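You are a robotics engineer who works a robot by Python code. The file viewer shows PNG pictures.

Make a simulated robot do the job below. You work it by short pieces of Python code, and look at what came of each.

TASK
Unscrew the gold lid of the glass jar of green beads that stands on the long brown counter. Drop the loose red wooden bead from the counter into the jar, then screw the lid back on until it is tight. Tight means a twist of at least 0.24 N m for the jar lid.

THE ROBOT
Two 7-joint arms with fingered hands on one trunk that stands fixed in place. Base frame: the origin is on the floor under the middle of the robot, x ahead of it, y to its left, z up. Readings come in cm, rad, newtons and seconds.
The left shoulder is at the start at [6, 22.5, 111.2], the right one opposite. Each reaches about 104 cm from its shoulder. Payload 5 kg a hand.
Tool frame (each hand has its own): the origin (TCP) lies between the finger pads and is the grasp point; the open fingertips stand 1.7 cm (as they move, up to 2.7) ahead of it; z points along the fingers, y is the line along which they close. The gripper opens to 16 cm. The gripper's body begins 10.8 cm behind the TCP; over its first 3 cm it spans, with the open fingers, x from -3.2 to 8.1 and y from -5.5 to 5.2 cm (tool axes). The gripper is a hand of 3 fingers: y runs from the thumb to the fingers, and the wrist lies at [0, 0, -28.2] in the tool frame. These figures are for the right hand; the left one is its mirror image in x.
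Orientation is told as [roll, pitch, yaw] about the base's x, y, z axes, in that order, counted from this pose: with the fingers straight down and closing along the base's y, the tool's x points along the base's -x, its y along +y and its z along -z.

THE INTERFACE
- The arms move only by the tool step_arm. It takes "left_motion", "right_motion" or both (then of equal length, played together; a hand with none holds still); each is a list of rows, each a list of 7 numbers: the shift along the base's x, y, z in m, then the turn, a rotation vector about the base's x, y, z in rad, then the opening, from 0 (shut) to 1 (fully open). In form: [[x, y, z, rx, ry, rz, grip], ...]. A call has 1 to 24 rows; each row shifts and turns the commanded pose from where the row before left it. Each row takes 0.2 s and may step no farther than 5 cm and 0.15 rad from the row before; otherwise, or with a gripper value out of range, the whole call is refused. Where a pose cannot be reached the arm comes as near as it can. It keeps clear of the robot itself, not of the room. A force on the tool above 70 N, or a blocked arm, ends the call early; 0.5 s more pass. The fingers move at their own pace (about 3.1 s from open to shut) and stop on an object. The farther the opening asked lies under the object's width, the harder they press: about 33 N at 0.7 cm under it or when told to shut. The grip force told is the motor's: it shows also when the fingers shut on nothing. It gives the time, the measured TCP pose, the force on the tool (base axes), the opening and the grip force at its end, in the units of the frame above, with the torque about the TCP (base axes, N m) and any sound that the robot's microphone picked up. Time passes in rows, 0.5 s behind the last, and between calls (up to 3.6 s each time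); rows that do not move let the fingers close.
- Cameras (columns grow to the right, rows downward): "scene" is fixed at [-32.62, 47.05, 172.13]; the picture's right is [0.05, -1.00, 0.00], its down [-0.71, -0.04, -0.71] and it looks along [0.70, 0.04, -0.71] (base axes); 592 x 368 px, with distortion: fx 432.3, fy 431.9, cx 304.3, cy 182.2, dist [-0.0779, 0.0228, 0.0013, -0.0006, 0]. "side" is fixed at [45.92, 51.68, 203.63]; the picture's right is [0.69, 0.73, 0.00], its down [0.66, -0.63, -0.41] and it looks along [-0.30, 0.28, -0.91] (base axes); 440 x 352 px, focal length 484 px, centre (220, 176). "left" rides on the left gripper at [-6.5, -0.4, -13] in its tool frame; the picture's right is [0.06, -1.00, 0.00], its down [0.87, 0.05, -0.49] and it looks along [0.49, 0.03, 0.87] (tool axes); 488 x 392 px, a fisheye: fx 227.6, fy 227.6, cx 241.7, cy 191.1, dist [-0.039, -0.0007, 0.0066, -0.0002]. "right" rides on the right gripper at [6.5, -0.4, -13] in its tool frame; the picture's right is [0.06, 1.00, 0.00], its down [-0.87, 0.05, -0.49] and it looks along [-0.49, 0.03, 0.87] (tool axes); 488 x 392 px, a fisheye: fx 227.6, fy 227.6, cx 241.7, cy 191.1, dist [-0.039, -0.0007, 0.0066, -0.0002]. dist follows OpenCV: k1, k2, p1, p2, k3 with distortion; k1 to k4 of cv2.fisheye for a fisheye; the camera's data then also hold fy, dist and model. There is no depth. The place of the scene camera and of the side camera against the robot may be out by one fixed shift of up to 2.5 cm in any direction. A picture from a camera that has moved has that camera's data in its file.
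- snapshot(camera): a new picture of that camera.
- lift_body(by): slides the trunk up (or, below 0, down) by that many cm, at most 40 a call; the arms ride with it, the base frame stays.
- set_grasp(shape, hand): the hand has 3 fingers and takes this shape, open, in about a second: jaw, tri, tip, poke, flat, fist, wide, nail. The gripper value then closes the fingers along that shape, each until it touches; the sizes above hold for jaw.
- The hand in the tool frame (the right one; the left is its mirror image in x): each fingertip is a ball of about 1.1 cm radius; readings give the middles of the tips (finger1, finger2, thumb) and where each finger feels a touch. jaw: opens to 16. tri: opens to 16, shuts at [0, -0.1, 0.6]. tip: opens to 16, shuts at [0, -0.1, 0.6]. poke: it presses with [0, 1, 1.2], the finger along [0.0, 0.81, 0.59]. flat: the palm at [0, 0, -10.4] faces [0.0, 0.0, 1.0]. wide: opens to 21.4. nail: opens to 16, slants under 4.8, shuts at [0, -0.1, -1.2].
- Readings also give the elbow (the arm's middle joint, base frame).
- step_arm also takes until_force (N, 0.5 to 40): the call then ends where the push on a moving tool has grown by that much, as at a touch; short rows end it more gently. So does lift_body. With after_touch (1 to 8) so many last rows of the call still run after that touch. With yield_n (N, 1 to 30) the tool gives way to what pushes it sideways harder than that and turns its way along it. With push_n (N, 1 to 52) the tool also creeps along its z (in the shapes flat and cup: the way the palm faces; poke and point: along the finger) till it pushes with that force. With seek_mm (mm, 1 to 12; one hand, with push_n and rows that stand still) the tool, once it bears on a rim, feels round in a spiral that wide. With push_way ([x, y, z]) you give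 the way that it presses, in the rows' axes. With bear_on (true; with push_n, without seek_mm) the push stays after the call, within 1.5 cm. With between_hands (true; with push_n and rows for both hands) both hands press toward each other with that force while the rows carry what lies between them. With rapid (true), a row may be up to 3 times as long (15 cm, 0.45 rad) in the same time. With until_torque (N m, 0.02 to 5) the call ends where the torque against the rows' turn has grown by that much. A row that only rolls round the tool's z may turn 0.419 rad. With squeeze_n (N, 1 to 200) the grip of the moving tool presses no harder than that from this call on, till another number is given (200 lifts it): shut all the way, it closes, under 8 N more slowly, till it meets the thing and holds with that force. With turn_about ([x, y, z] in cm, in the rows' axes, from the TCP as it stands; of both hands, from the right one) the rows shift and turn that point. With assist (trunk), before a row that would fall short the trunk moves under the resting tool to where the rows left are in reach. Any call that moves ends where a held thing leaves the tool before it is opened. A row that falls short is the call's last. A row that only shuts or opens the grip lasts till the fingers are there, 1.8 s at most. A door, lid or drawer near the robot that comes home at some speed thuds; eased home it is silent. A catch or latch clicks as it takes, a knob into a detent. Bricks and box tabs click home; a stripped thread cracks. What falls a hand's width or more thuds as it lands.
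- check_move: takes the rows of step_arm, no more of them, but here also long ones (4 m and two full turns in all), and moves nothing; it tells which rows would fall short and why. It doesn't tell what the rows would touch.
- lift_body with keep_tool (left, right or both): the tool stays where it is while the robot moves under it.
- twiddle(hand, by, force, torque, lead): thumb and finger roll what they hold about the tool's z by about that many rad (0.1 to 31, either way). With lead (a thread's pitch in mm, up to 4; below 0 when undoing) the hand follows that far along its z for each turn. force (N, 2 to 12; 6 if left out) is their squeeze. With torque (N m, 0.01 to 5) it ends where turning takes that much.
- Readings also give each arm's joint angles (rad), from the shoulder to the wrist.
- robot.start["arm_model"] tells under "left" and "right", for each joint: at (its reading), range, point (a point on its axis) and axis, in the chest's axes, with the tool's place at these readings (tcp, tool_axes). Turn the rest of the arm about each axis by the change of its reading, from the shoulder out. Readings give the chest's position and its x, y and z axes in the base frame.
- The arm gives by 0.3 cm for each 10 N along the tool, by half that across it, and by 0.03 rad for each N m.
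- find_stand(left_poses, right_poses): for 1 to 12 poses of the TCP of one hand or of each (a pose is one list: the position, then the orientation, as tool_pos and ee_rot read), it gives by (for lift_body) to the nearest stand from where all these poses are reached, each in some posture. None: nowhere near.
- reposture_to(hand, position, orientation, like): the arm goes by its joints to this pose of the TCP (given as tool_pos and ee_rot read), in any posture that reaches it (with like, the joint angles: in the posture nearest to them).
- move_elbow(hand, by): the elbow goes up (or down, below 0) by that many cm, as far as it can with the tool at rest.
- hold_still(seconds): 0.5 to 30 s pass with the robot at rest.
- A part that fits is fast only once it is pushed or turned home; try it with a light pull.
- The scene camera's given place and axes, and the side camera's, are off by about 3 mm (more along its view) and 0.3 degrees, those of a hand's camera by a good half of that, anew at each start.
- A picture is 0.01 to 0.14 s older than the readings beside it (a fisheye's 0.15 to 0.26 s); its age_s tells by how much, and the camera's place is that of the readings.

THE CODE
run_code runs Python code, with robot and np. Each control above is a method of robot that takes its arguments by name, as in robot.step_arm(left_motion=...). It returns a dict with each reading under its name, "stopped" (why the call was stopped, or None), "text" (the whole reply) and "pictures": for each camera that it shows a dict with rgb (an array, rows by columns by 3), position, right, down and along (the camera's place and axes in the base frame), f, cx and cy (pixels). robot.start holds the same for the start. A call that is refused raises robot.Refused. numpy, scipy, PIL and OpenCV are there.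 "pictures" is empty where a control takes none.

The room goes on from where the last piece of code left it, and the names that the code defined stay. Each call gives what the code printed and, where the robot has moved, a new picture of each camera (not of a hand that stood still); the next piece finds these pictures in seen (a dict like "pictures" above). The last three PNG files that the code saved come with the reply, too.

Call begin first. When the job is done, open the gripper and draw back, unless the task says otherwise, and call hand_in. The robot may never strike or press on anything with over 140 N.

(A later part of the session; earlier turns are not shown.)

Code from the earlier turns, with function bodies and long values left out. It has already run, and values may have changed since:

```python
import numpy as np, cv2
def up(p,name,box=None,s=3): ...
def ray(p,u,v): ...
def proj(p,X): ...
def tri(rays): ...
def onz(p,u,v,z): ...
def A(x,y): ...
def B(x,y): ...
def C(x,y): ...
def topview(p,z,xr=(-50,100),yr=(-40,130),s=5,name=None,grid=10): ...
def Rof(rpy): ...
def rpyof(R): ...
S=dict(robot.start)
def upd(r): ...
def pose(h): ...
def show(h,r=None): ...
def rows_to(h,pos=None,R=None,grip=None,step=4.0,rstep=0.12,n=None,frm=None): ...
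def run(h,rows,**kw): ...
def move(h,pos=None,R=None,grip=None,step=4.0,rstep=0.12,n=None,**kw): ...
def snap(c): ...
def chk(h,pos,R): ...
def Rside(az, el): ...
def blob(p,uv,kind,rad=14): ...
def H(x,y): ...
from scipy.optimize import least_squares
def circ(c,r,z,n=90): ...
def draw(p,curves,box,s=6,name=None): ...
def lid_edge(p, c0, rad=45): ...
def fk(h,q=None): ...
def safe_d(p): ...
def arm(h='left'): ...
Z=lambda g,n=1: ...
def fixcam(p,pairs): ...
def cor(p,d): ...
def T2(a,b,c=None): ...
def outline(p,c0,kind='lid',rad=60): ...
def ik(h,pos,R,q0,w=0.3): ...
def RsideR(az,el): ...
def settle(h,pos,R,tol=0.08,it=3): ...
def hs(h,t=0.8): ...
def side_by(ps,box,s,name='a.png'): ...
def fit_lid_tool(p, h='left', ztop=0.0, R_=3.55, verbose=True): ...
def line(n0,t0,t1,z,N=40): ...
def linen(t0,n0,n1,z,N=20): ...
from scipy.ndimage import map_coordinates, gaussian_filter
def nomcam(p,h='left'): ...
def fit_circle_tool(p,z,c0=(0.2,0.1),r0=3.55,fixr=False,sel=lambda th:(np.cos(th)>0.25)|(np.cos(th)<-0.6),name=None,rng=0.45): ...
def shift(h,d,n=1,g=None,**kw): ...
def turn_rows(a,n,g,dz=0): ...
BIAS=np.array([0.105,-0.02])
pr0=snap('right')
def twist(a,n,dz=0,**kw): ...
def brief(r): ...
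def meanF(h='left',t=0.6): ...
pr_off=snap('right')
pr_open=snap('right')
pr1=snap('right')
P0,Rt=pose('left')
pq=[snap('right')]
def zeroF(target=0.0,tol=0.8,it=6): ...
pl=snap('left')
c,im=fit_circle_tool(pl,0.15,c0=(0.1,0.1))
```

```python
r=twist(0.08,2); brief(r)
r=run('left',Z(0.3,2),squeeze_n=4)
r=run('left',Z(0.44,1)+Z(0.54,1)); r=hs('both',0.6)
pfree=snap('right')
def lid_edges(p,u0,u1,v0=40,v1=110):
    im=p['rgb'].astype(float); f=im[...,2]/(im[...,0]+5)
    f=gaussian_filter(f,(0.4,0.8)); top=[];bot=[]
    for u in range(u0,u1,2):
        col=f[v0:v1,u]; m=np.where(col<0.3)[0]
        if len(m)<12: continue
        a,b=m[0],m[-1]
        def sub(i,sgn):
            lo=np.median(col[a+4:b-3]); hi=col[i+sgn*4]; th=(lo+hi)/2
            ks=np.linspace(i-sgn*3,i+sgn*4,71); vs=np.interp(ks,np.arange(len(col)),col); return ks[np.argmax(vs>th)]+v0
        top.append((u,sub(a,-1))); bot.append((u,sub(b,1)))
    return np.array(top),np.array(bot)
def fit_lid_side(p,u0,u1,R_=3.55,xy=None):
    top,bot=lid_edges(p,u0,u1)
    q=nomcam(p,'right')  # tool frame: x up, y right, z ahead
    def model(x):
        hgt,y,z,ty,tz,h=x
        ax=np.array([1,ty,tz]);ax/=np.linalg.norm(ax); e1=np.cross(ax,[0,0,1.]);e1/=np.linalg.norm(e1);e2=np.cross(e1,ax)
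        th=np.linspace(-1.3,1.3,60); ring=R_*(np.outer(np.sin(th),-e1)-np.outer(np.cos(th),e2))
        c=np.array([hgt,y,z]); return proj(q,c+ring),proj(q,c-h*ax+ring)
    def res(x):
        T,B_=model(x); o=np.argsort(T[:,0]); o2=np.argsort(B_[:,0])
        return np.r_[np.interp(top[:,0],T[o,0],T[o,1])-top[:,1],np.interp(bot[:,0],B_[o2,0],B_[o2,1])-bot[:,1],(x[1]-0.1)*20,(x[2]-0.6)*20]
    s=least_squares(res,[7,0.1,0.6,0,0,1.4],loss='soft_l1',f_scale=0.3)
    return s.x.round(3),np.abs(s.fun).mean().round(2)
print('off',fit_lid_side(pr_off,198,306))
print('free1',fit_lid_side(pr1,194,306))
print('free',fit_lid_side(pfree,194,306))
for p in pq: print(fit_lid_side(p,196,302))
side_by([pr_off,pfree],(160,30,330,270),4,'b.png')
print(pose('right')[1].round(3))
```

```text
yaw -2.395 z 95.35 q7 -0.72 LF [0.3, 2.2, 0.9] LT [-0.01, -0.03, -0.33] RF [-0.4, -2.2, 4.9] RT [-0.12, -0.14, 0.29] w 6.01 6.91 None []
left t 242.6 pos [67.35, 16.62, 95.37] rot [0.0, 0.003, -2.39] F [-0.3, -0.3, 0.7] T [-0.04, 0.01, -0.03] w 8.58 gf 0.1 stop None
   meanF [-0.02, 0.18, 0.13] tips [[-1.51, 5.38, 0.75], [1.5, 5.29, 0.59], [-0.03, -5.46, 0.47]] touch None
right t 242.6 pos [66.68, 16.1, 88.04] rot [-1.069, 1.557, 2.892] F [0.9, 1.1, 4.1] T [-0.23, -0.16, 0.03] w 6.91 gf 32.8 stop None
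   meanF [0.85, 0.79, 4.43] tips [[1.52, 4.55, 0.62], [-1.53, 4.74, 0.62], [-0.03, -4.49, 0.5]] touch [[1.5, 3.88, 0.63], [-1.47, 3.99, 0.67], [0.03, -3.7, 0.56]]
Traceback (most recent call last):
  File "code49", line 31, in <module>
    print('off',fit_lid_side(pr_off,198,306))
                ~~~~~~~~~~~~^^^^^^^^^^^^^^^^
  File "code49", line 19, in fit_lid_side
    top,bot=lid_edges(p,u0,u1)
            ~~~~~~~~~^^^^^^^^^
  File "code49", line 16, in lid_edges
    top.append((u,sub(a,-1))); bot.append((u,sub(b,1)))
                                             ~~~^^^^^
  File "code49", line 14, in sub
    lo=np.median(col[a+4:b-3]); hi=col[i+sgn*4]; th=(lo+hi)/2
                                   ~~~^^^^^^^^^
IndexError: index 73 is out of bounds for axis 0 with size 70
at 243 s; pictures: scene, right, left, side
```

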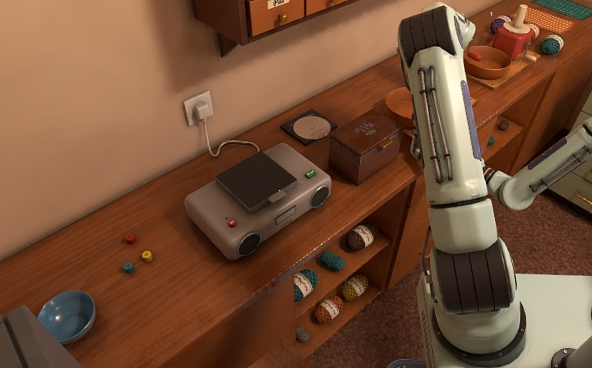

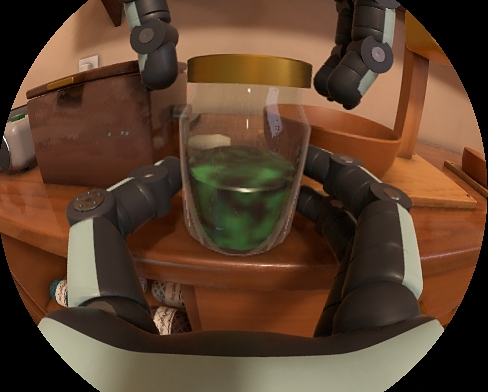

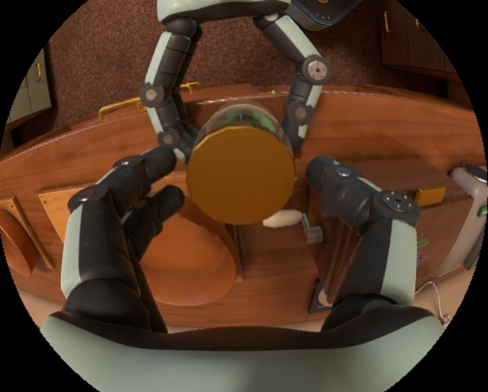

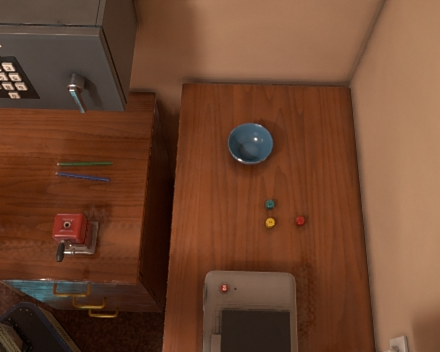

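```python
def lid_edges(p,u0,u1,v0=35,v1=115):
    im=p['rgb'].astype(float); f=im[...,2]/(im[...,0]+5)
    f=gaussian_filter(f,(0.4,0.8)); top=[];bot=[]
    for u in range(u0,u1,2):
        col=f[v0:v1,u]; mid=int(72+(u-245)*0.05)-v0
        if col[mid]>0.3: continue
        a=mid
        while a>6 and col[a-1]<0.33: a-=1
        b=mid
        while b<len(col)-7 and col[b+1]<0.33: b+=1
        def sub(i,sgn):
            lo=np.median(col[a+3:b-2]); hi=col[i+sgn*4]; th=(lo+hi)/2
            ks=np.linspace(i-sgn*3,i+sgn*4,71); vs=np.interp(ks,np.arange(len(col)),col); return ks[np.argmax(vs>th)]+v0
        top.append((u,sub(a,-1))); bot.append((u,sub(b,1)))
    return np.array(top),np.array(bot)
print('off',fit_lid_side(pr_off,202,300))
print('pulled',fit_lid_side(pr_open,202,300))
print('free1',fit_lid_side(pr1,194,306))
print('free',fit_lid_side(pfree,194,306))
for p in pq: print(fit_lid_side(p,198,300))
side_by([pr_off,pfree],(160,30,330,270),4,'b.png')
print(pose('right')[1].round(3))
```

```text
off (array([ 7.361,  0.102,  0.6  , -0.017, -0.031,  1.408]), np.float64(0.11))
pulled (array([ 7.526,  0.1  ,  0.6  , -0.023, -0.027,  1.402]), np.float64(0.09))
free1 (array([ 7.521e+00,  9.300e-02,  6.000e-01, -2.500e-02,  3.000e-03,
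        1.369e+00]), np.float64(0.11))
free (array([ 7.518e+00,  9.200e-02,  6.000e-01, -2.500e-02,  2.000e-03,
        1.374e+00]), np.float64(0.11))
(array([ 7.510e+00,  1.010e-01,  6.000e-01, -2.300e-02,  5.000e-03,
        1.373e+00]), np.float64(0.1))
(array([ 7.531e+00,  9.900e-02,  6.000e-01, -2.200e-02, -4.000e-03,
        1.376e+00]), np.float64(0.1))
(array([ 7.543,  0.1  ,  0.6  , -0.026, -0.016,  1.387]), np.float64(0.09))
[[ 0.013  0.731  0.683]
 [-0.003 -0.683  0.731]
 [ 1.    -0.012 -0.007]]
at 243 s; pictures: b.png
```

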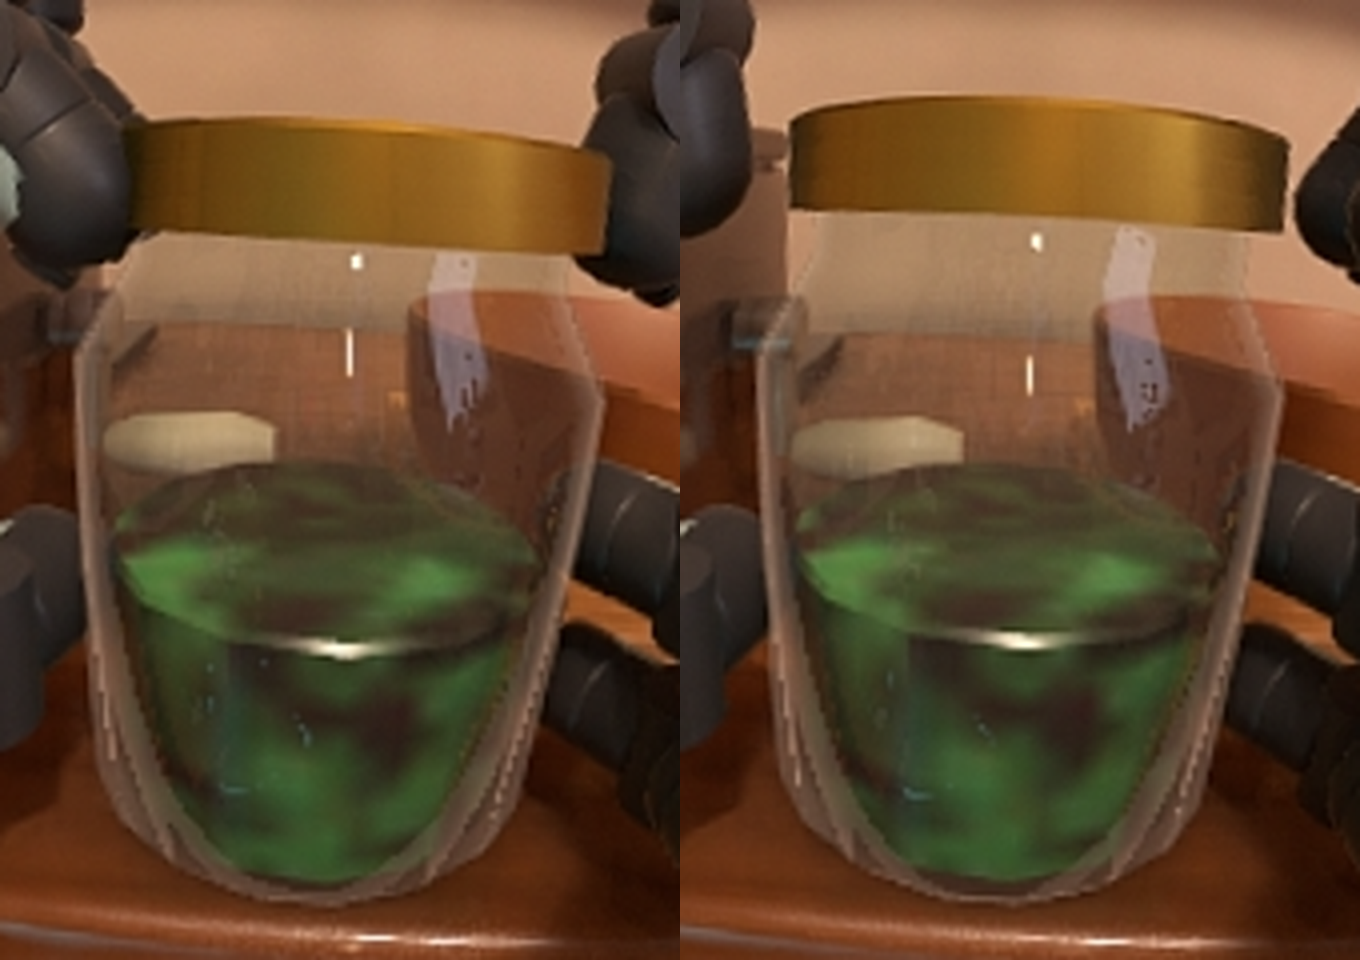

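```python
def lid_tool(z=0.1,c0=(0.1,0.1)):
    pl=snap('left'); c,im=fit_circle_tool(pl,z,c0=c0,rng=0.5); return c
def lid_h():
    return fit_lid_side(snap('right'),200,300)[0][[0,3,4]]
c=lid_tool(); print(c)
P0,Rt=pose('left')
r=shift('left',Rt@np.array([c[0]-BIAS[0],c[1]-BIAS[1]-0.18,0]))
r=run('left',Z(0.3,4),squeeze_n=10)
r=run('left',Z(0.3,3),squeeze_n=25); r=hs('both',0.6); print(lid_tool(),lid_h())
for i in range(10):
    r=shift('left',[0,0,-0.1]); F=meanF(); print(S['left_tool_pos'],F,S['right_mean force'],S['left_torque'],lid_h(),lid_tool())
    if F[2]>17: break
side_by([pfree,snap('right')],(160,30,330,270),4,'b.png')
```

```text
[0.053 0.13  3.587]
left t 246.1 pos [67.18, 16.56, 95.33] rot [0.0, 0.002, -2.395] F [0.8, 0.7, 0.5] T [-0.04, 0.02, -0.15] w 5.97 gf 24.6 stop None
   meanF [-0.17, 1.06, 0.17] tips [[-1.48, 4.03, 0.62], [1.45, 3.98, 0.54], [0.02, -4.29, 0.57]] touch [[-1.3, 3.3, 0.65], [1.21, 3.4, 0.53], [-0.29, -3.36, 0.43]]
right t 246.1 pos [66.66, 16.07, 88.06] rot [-1.202, 1.554, 2.761] F [0.8, -0.3, 4.6] T [-0.17, -0.13, 0.15] w 6.91 gf 32.6 stop None
   meanF [0.21, -0.14, 4.64] tips [[1.52, 4.55, 0.62], [-1.53, 4.74, 0.62], [-0.03, -4.49, 0.5]] touch [[1.54, 3.92, 0.68], [-1.55, 4.0, 0.59], [0.1, -3.75, 0.46]]
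[0.102 0.246 3.612] [ 7.529e+00 -2.400e-02 -3.000e-03]
[67.12, 16.62, 95.28] [-0.26  1.09  1.78] [0.68, -0.57, 4.29] [-0.03, -0.03, -0.11] [ 7.517e+00 -2.400e-02  1.000e-03] [0.1   0.251 3.612]
[67.11, 16.62, 95.27] [0.2  1.35 1.81] [0.33, -0.22, 4.42] [-0.05, 0.01, -0.15] [ 7.515e+00 -2.400e-02  2.000e-03] [0.105 0.252 3.614]
[67.12, 16.64, 95.25] [-0.22  1.07  4.32] [0.71, 0.03, 4.28] [-0.07, -0.01, -0.13] [ 7.514e+00 -2.400e-02  3.000e-03] [0.109 0.252 3.617]
[67.12, 16.65, 95.23] [-0.78  1.11  6.61] [1.09, 0.23, 3.68] [-0.09, -0.05, -0.12] [ 7.52e+00 -2.50e-02  2.00e-03] [0.112 0.246 3.615]
[67.23, 16.72, 95.28] [-0.79  2.68  8.52] [1.12, -0.64, 3.59] [-0.04, 0.01, -0.16] [ 7.511e+00 -2.400e-02  4.000e-03] [0.12  0.241 3.62 ]
[67.23, 16.72, 95.28] [-0.85  2.78  8.72] [1.28, 0.16, 3.68] [-0.03, -0.02, -0.15] [ 7.517e+00 -2.400e-02  2.000e-03] [0.125 0.241 3.622]
[67.23, 16.71, 95.26] [-1.29  3.18 10.69] [1.93, -0.37, 3.64] [-0.04, 0.01, -0.16] [ 7.51e+00 -2.40e-02  3.00e-03] [0.127 0.228 3.624]
[67.24, 16.71, 95.25] [-1.47  4.16 12.87] [1.71, 0.18, 2.98] [-0.08, 0.0, -0.12] [ 7.512e+00 -2.400e-02  3.000e-03] [0.135 0.22  3.632]
[67.24, 16.73, 95.22] [-2.05  3.24 14.46] [2.09, 0.26, 3.39] [-0.04, 0.02, -0.12] [ 7.515e+00 -2.500e-02  3.000e-03] [0.143 0.216 3.63 ]
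[67.2, 16.62, 95.06] [-2.5   3.99 16.33] [2.13, 0.24, 2.97] [-0.03, 0.0, -0.14] [ 7.516e+00 -2.500e-02  3.000e-03] [0.149 0.19  3.636]
at 256 s; pictures: scene, right, left, side, b.png
```

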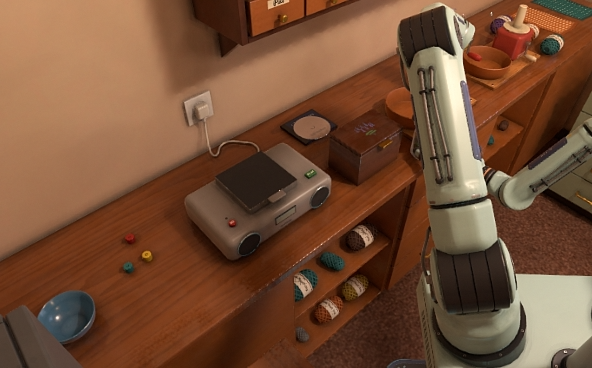

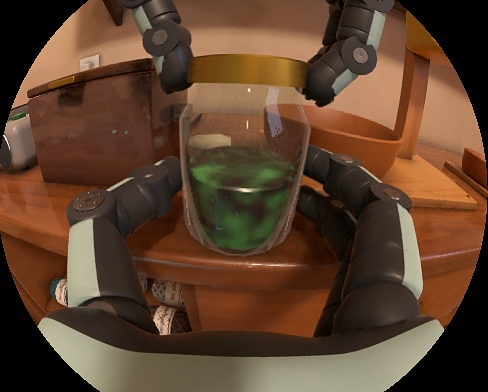

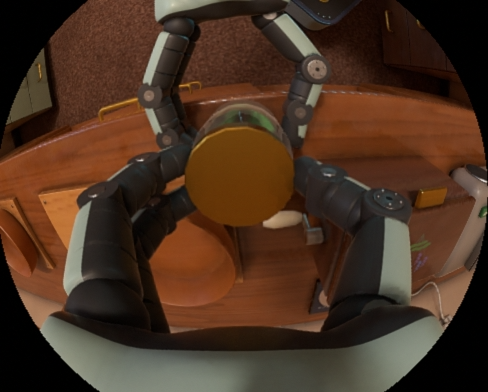

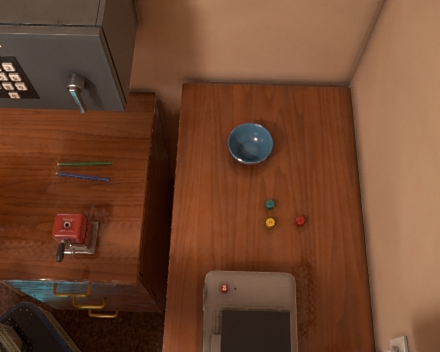

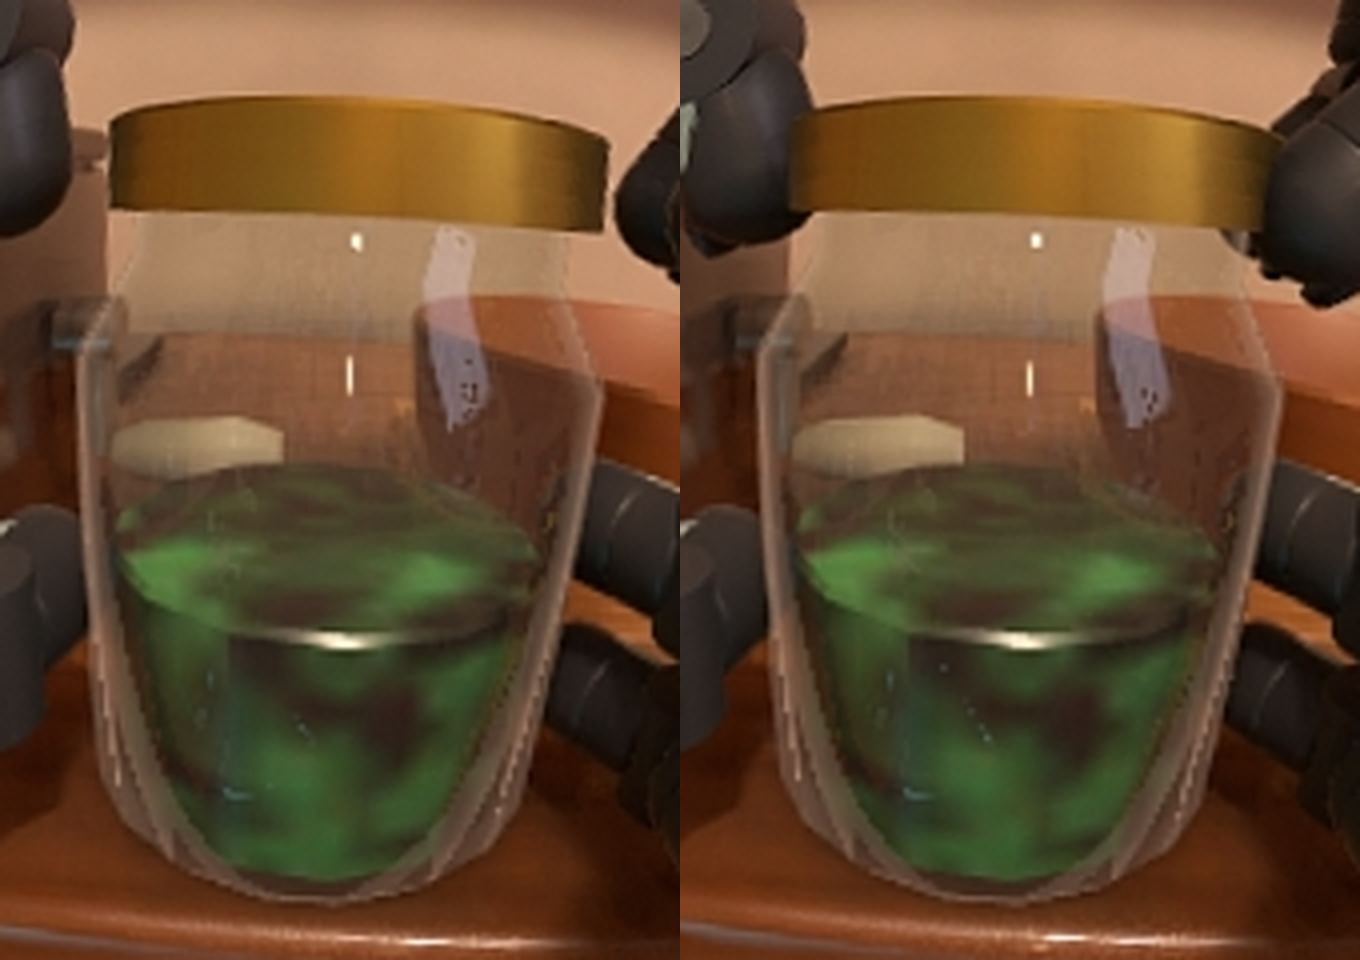

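```python
r=shift('left',[0,0,0.6],3); print(zeroF(1.0))
r=run('left',Z(0.3,3),squeeze_n=40); r=hs('both',0.6)
c=lid_tool(); print(c,lid_h())
CL=np.r_[c[:2]-BIAS,0]
pa_l=snap('left'); pa_r=snap('right')
for i in range(10):
    r=twist(0.035,1); brief(r); c=lid_tool(c0=c[:2]); print('    ',c,lid_h())
    if abs(S['left_torque'][2])>0.95 or abs(c[0]-0.1)>0.5 or r['stopped']: break
side_by([pa_r,snap('right')],(160,30,330,270),4,'b.png'); side_by([pa_l,snap('left')],(160,90,330,260),4,'a.png')
```

```text
[0.58 1.83 1.05]
left t 261.4 pos [67.17, 16.58, 95.19] rot [0.0, 0.002, -2.396] F [0.8, 3.1, 0.4] T [0.02, 0.07, -0.21] w 5.93 gf 33.4 stop None
   meanF [0.16, 2.24, 0.54] tips [[-1.48, 4.03, 0.62], [1.45, 3.98, 0.54], [0.03, -4.06, 0.48]] touch [[-1.36, 3.22, 0.59], [1.23, 3.28, 0.51], [-0.33, -3.45, 0.4]]
right t 261.4 pos [66.58, 15.95, 88.03] rot [-1.249, 1.556, 2.716] F [-0.8, -2.0, 5.5] T [-0.15, -0.16, 0.18] w 6.91 gf 33.0 stop None
   meanF [0.04, -1.45, 5.18] tips [[1.52, 4.55, 0.62], [-1.53, 4.74, 0.62], [-0.06, -4.52, 0.53]] touch [[1.58, 3.89, 0.63], [-1.48, 3.95, 0.59], [-0.05, -3.63, 0.53]]
[0.098 0.229 3.629] [ 7.522e+00 -2.400e-02 -3.000e-03]
yaw -2.371 z 95.18 q7 -0.70 LF [-1.1, 4.6, 1.9] LT [0.0, 0.06, -0.51] RF [0.4, -2.5, 5.6] RT [-0.12, -0.07, 0.44] w 5.93 6.91 None []
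     [0.097 0.231 3.625] [ 7.524e+00 -2.300e-02 -2.000e-03]
yaw -2.346 z 95.28 q7 -0.67 LF [-0.6, 3.3, 2.5] LT [-0.02, 0.0, -0.88] RF [-0.6, -2.8, 5.4] RT [-0.13, -0.06, 0.77] w 5.93 6.98 None []
     [0.104 0.229 3.626] [ 7.532e+00 -2.400e-02 -5.000e-03]
yaw -2.317 z 95.28 q7 -0.64 LF [-1.9, 4.6, 2.5] LT [0.02, 0.09, -1.16] RF [-1.1, -3.4, 6.8] RT [-0.08, -0.05, 0.99] w 5.93 6.99 None []
     [0.1   0.232 3.624] [ 7.523e+00 -2.200e-02 -1.000e-03]
at 263 s; pictures: scene, right, left, side, b.png, a.png
```

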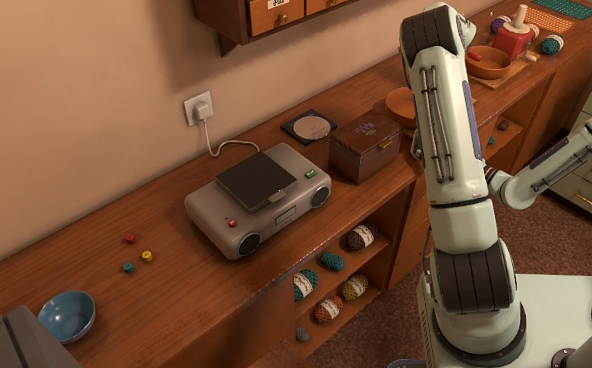

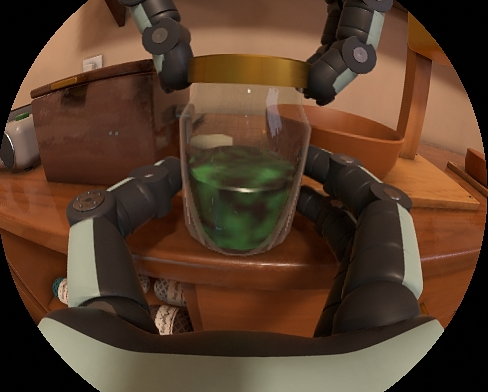

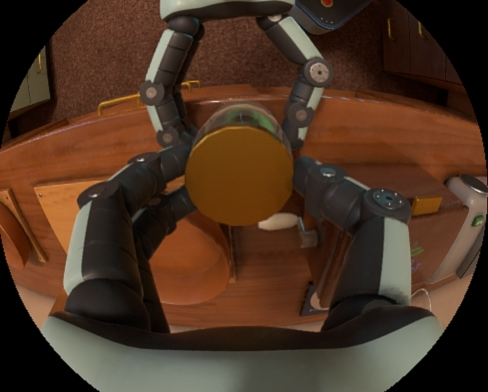

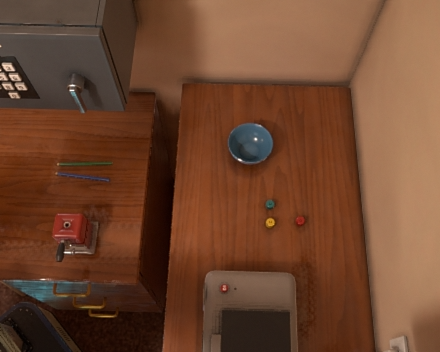

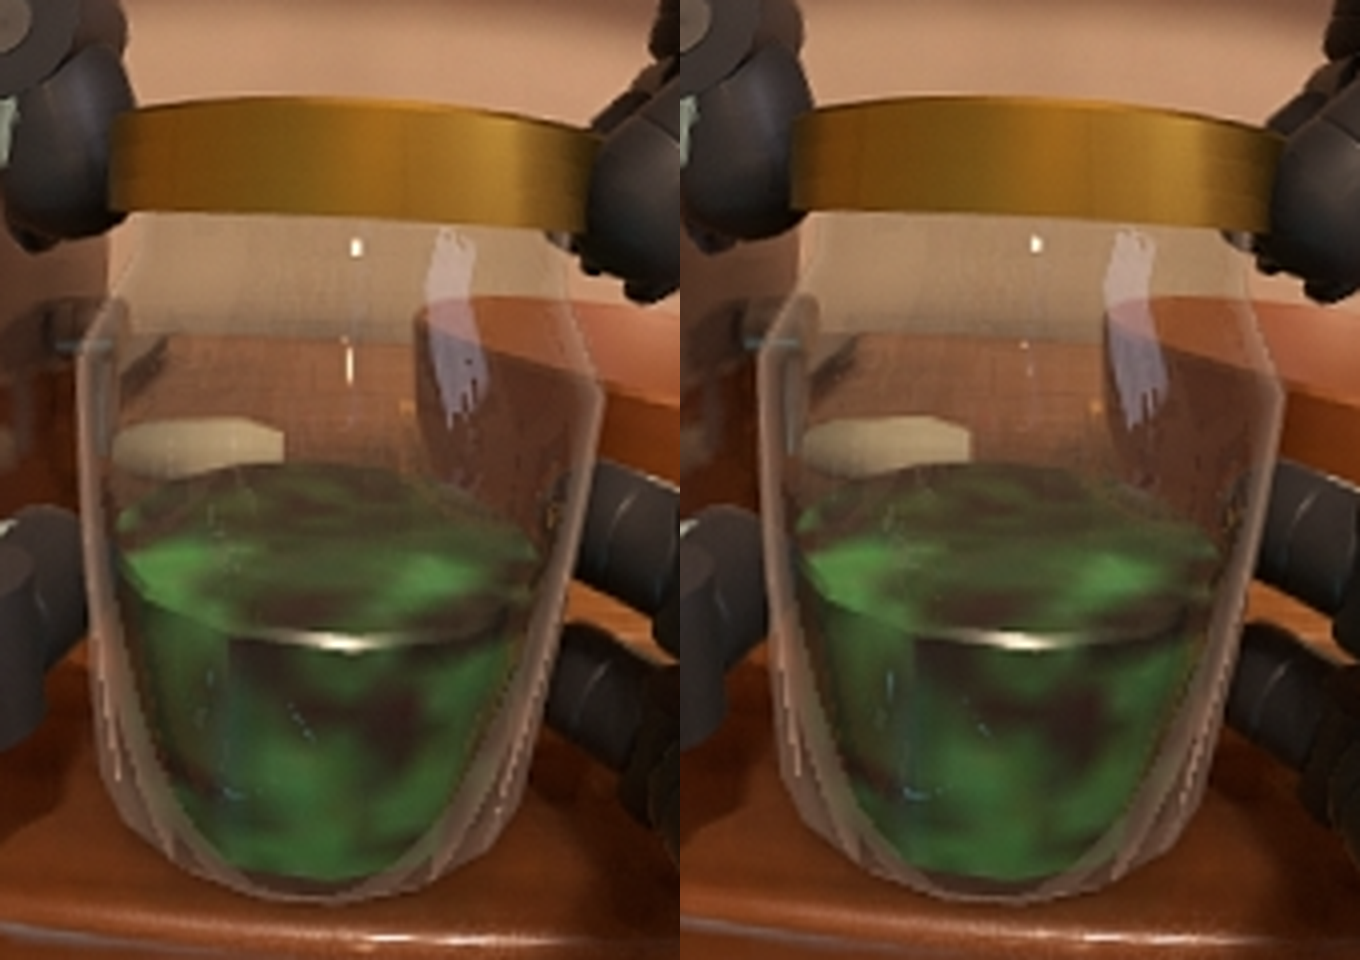

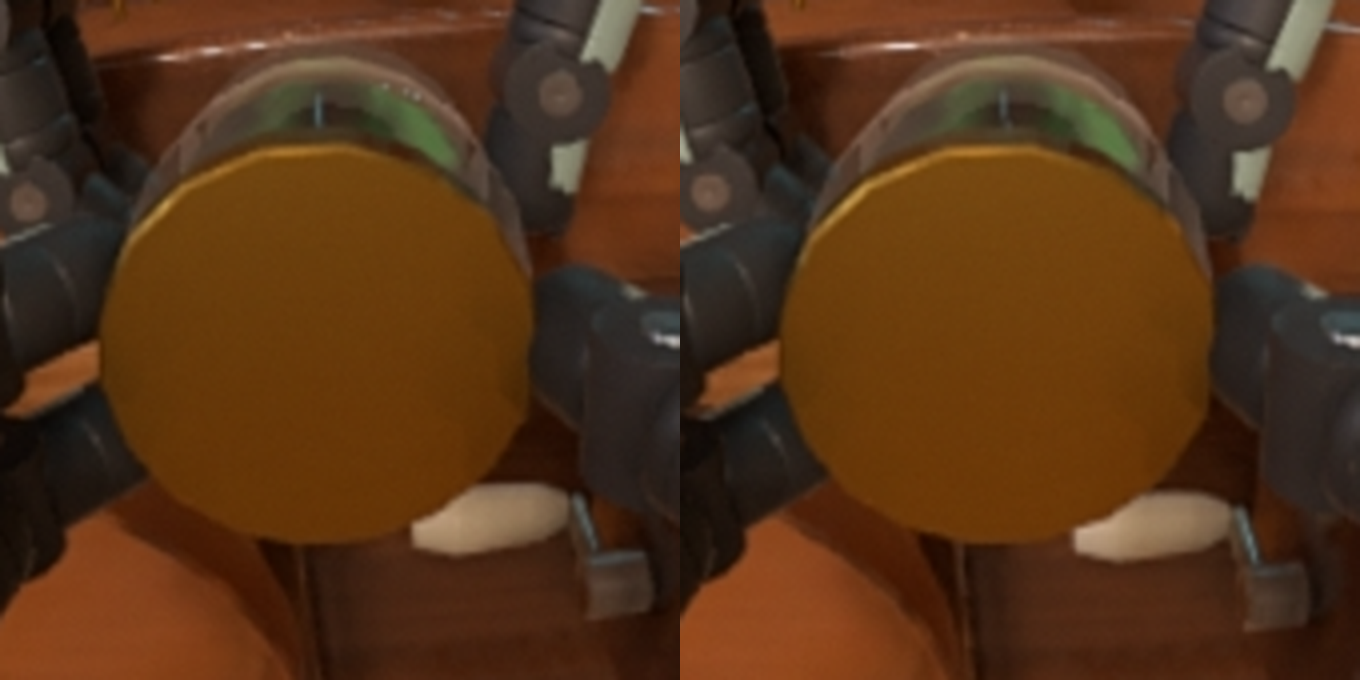

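```python
r=twist(-0.12,3); brief(r)
for i in range(9):
    r=twist(-0.025,1); brief(r); c=lid_tool(c0=c[:2]); print('    ',c,lid_h())
    if abs(S['left_torque'][2])>0.75 or abs(c[0]-0.1)>0.5 or r['stopped']: break
side_by([pa_r,snap('right')],(160,30,330,270),4,'b.png'); side_by([pa_l,snap('left')],(160,90,330,260),4,'a.png')
```

```text
yaw -2.403 z 95.24 q7 -0.72 LF [1.6, 1.8, 1.5] LT [-0.03, -0.01, 0.15] RF [-0.3, -0.9, 5.5] RT [-0.22, -0.16, -0.05] w 5.91 6.95 None []
yaw -2.422 z 95.23 q7 -0.74 LF [0.8, 0.4, 2.4] LT [-0.06, -0.02, 0.34] RF [0.9, -1.1, 5.3] RT [-0.27, -0.17, -0.2] w 5.91 6.95 None []
     [0.086 0.232 3.631] [ 7.544 -0.027 -0.011]
yaw -2.442 z 95.26 q7 -0.76 LF [1.5, 0.3, 1.2] LT [-0.1, -0.12, 0.39] RF [1.1, -0.2, 5.7] RT [-0.19, -0.18, -0.29] w 5.9 6.95 None []
     [0.075 0.235 3.64 ] [ 7.544 -0.027 -0.009]
yaw -2.462 z 95.34 q7 -0.78 LF [2.1, 0.2, -0.4] LT [-0.07, -0.08, 0.55] RF [0.6, -0.7, 5.4] RT [-0.24, -0.19, -0.46] w 5.88 6.94 None []
     [0.063 0.225 3.635] [ 7.545 -0.028 -0.012]
yaw -2.484 z 95.34 q7 -0.81 LF [2.5, -0.1, 0.6] LT [-0.11, -0.11, 0.72] RF [1.3, -0.8, 5.9] RT [-0.23, -0.16, -0.57] w 5.9 6.94 None []
     [0.049 0.229 3.637] [ 7.555 -0.028 -0.014]
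yaw -2.500 z 95.34 q7 -0.82 LF [3.0, 0.9, 0.8] LT [-0.15, -0.15, 0.88] RF [1.1, 0.0, 5.7] RT [-0.16, -0.16, -0.68] w 5.84 6.94 None []
     [0.036 0.223 3.645] [ 7.553 -0.029 -0.014]
at 266 s; pictures: scene, left, side, b.png, a.png
```

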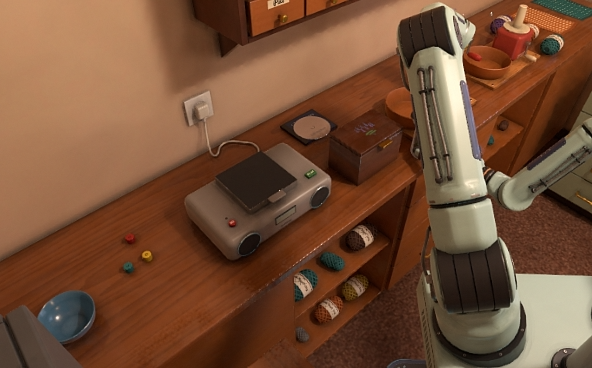

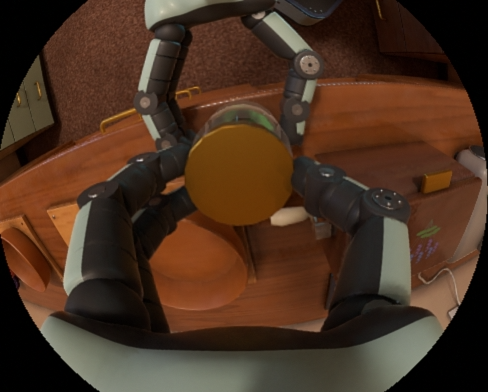

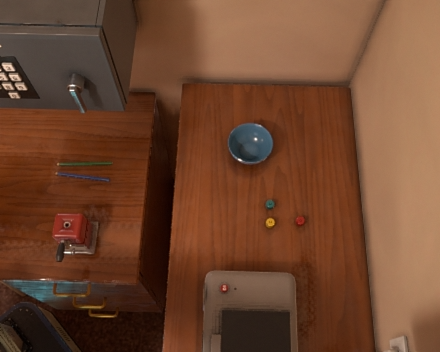

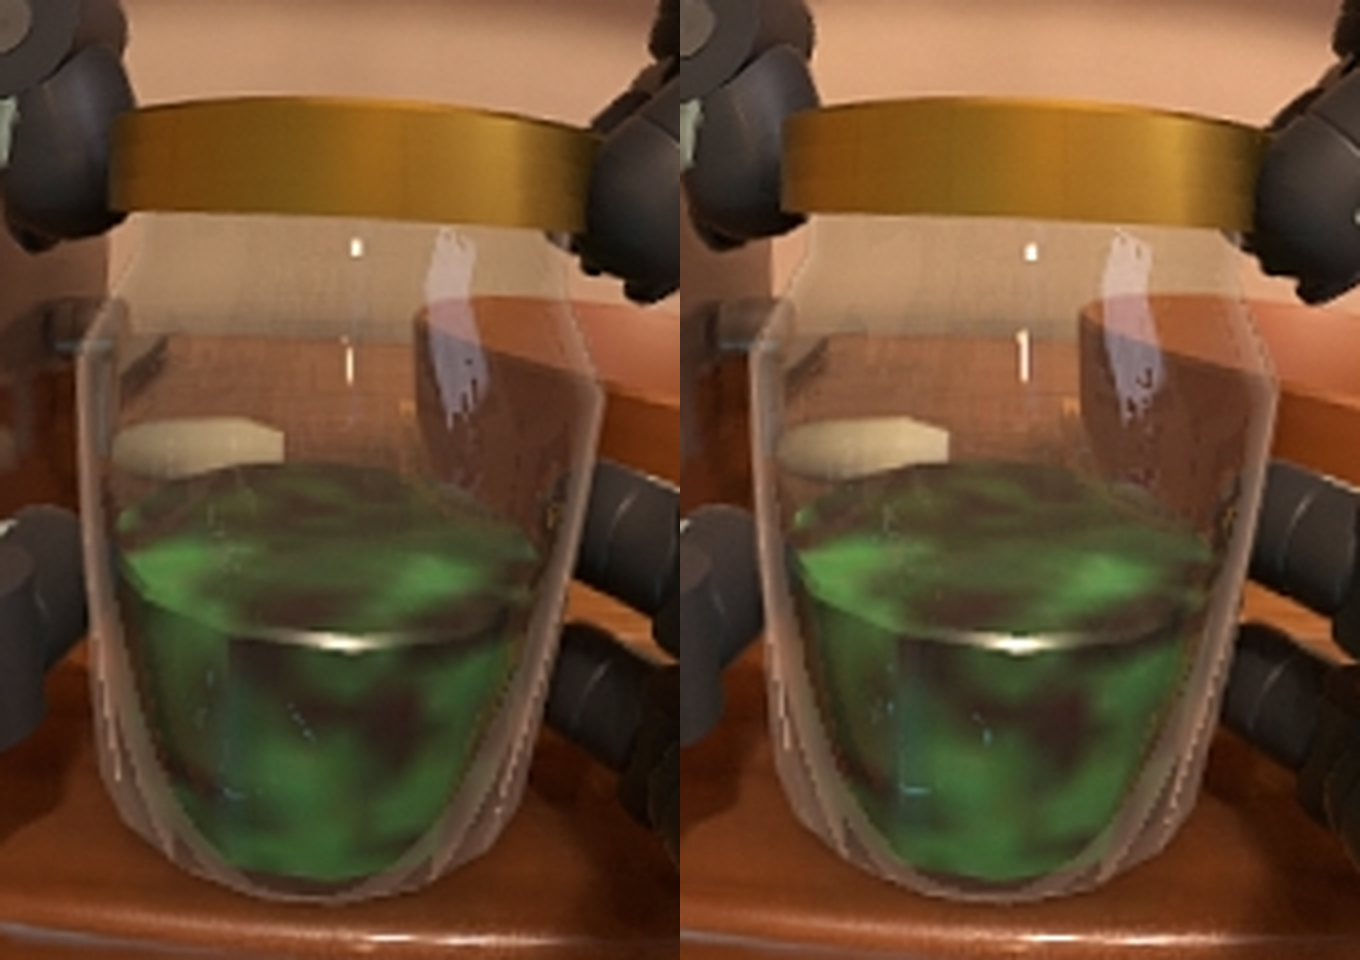

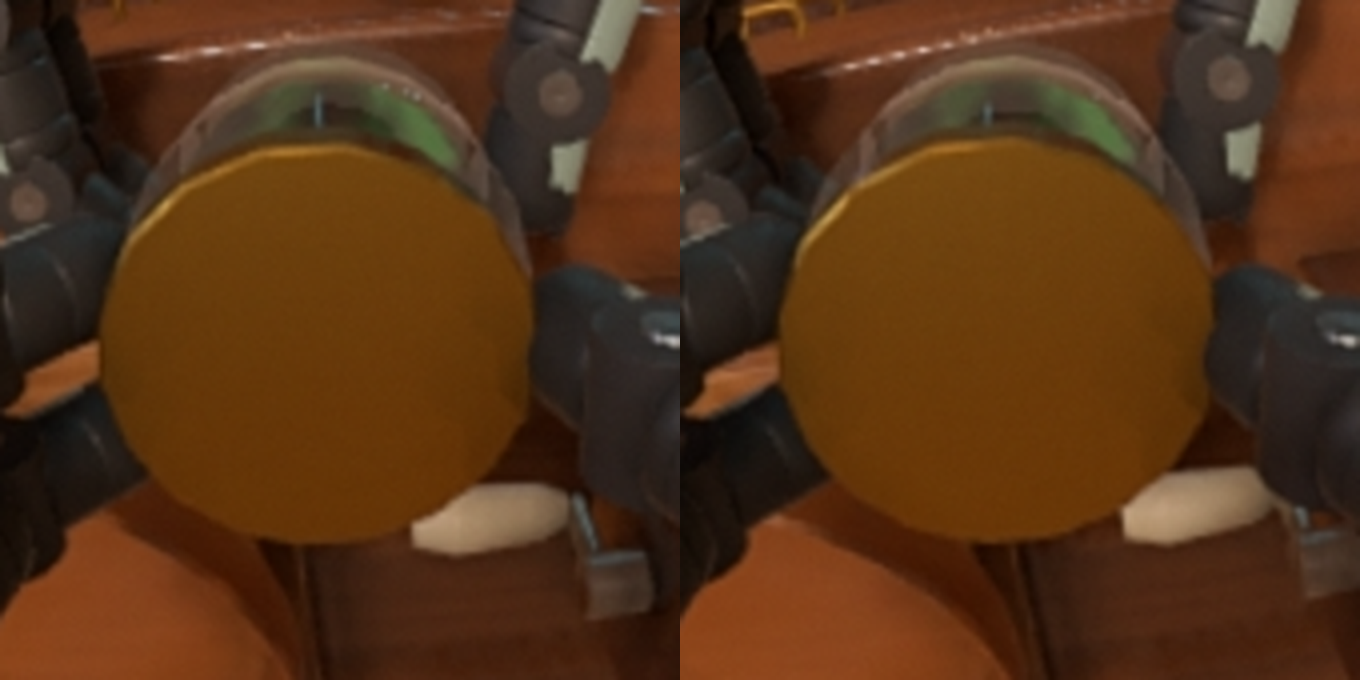

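```python
r=twist(0.08,2); brief(r)
pb_r=snap('right')
for i in range(12):
    r=shift('left',[0,0,0.15]); F=meanF(); c=lid_tool(c0=c[:2]); print(S['left_tool_pos'],F,S['right_mean force'],S['left_torque'],lid_h(),c,r['stopped'])
    if F[2]<-19 or abs(c[0]-0.1)>0.45 or r['stopped'] or (i>2 and F[2]>-1.5): break
side_by([pb_r,snap('right')],(160,20,330,270),4,'b.png')
```

```text
yaw -2.449 z 95.27 q7 -0.77 LF [1.6, 1.4, 0.8] LT [-0.08, -0.04, 0.06] RF [-0.1, -2.1, 5.6] RT [-0.11, -0.13, -0.02] w 5.85 6.94 None []
[67.13, 16.6, 95.28] [ 0.91  0.86 -0.36] [-0.28, -2.52, 5.91] [-0.04, 0.0, 0.06] [ 7.55  -0.026 -0.011] [2.00e-03 2.28e-01 3.64e+00] None
[67.14, 16.6, 95.3] [ 0.74  0.93 -2.42] [0.18, -2.1, 6.4] [-0.04, -0.01, 0.02] [ 7.563 -0.026 -0.015] [-0.     0.226  3.635] None
[67.32, 16.74, 95.48] [-0.42  0.16 -6.88] [0.44, -0.39, 6.95] [0.04, 0.05, 0.04] [ 7.547 -0.024 -0.017] [-0.016  0.23   3.64 ] None
[67.28, 16.6, 95.45] [-0.53 -0.38 -9.16] [0.02, 0.22, 8.52] [0.05, 0.04, 0.04] [ 7.56  -0.025 -0.017] [-0.025  0.238  3.636] None
[67.26, 16.57, 95.65] [ -0.17   0.4  -12.74] [0.21, -0.49, 10.25] [0.08, 0.03, 0.12] [ 7.56  -0.024 -0.019] [-0.027  0.241  3.637] None
[67.17, 16.59, 95.64] [  0.19   0.16 -15.33] [-0.4, -0.15, 11.95] [0.03, 0.04, 0.08] [ 7.571 -0.024 -0.021] [-0.03   0.248  3.638] None
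[67.24, 16.64, 95.8] [  0.19   0.37 -17.42] [-0.44, 0.04, 14.29] [0.02, 0.03, 0.06] [ 7.586 -0.024 -0.022] [-0.037  0.256  3.632] None
[67.28, 16.81, 95.92] [  0.1    0.14 -18.94] [0.18, -0.05, 15.72] [0.07, 0.05, 0.05] [ 7.594 -0.024 -0.022] [-0.035  0.255  3.634] None
[67.19, 16.69, 95.8] [  0.34   0.74 -20.08] [-0.67, -0.7, 16.9] [0.1, 0.01, 0.08] [ 7.583 -0.024 -0.024] [-0.037  0.259  3.636] None
at 277 s; pictures: scene, right, left, side, b.png
```

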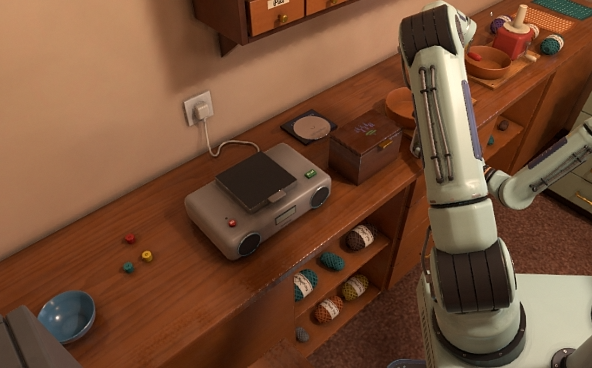

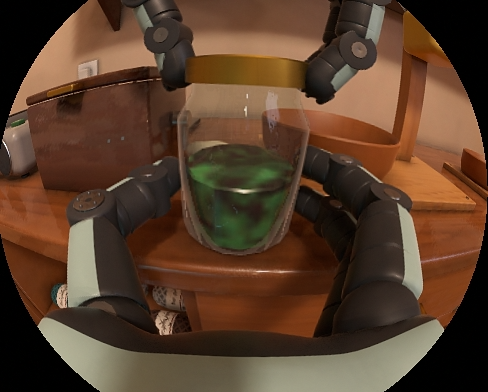

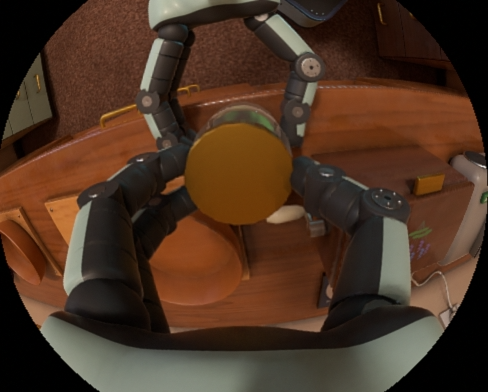

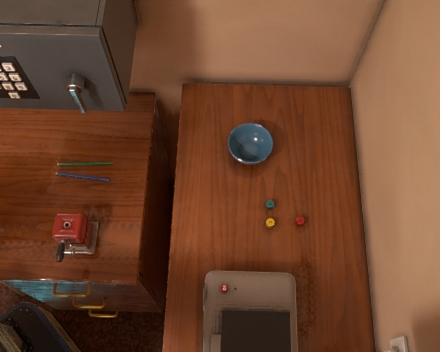

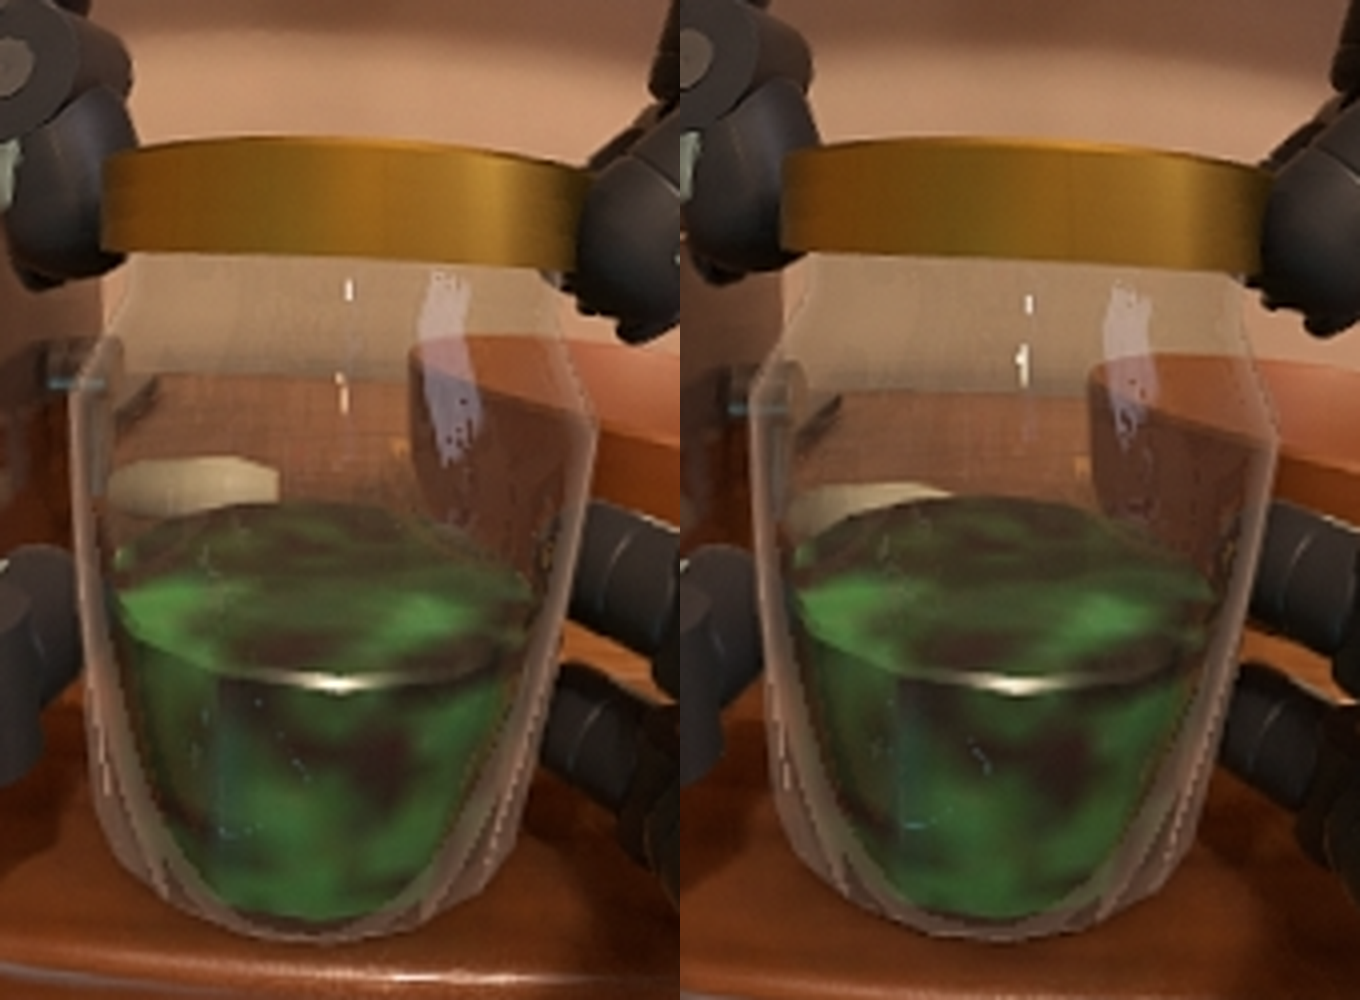

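```python
r=shift('left',[0,0,-1.1],5); print(zeroF(0.5))
r=run('left',Z(0.3,2),squeeze_n=6)
r=run('left',Z(0.44,1)+Z(0.54,1)); r=hs('both',0.6)
pfree2=snap('right')
qR=nomcam(pr0,'right')
def fill_pts(R_=3.5,xt=0.9,c=(0.05,0.6),xb=-3.6):
    pts=[]
    for y in np.arange(-3,3.01,0.08):
        for z in np.arange(-3,3.01,0.12):
            if np.hypot(y,z)<R_-0.25: pts.append([xt,c[0]+y,c[1]+z])
    for th in np.arange(-1.0,1.0,0.025):
        for x in np.arange(xb+0.4,xt-0.5,0.08): pts.append([x,c[0]+R_*np.sin(th),c[1]-R_*np.cos(th)])
    return np.array(pts)
def ringx(x,R_,c=(0.05,0.6),n=50):
    t=np.linspace(0,2*np.pi,n); return np.stack([np.full(n,x),c[0]+R_*np.sin(t),c[1]+R_*np.cos(t)],1)
q=dict(qR)
draw(q,[ringx(0.9,3.5),ringx(-3.6,3.4),ringx(7.1,3.55),ringx(5.7,3.55)],(160,30,330,270),4,'a.png')
print(fit_lid_side(pfree2,194,306))
```

```text
[0.6  1.17 0.4 ]
left t 286.3 pos [67.27, 16.64, 95.25] rot [0.0, 0.004, -2.451] F [-0.8, -0.8, -0.4] T [0.01, -0.04, 0.01] w 8.61 gf 0.1 stop None
   meanF [-0.45, -0.14, 0.04] tips [[-1.52, 5.34, 0.74], [1.52, 5.34, 0.52], [-0.05, -5.47, 0.52]] touch None
right t 286.3 pos [66.56, 16.02, 87.91] rot [-1.168, 1.559, 2.794] F [1.1, 0.7, 4.2] T [-0.19, -0.17, 0.02] w 6.95 gf 32.7 stop None
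   meanF [0.74, 0.93, 3.97] tips [[1.51, 4.53, 0.58], [-1.48, 4.71, 0.59], [0.06, -4.63, 0.43]] touch [[1.49, 3.75, 0.71], [-1.52, 3.97, 0.55], [0.05, -3.77, 0.48]]
(array([ 7.539e+00,  8.300e-02,  6.010e-01, -2.700e-02,  1.000e-03,
        1.360e+00]), np.float64(0.14))
at 286 s; pictures: scene, right, left, side, a.png
```

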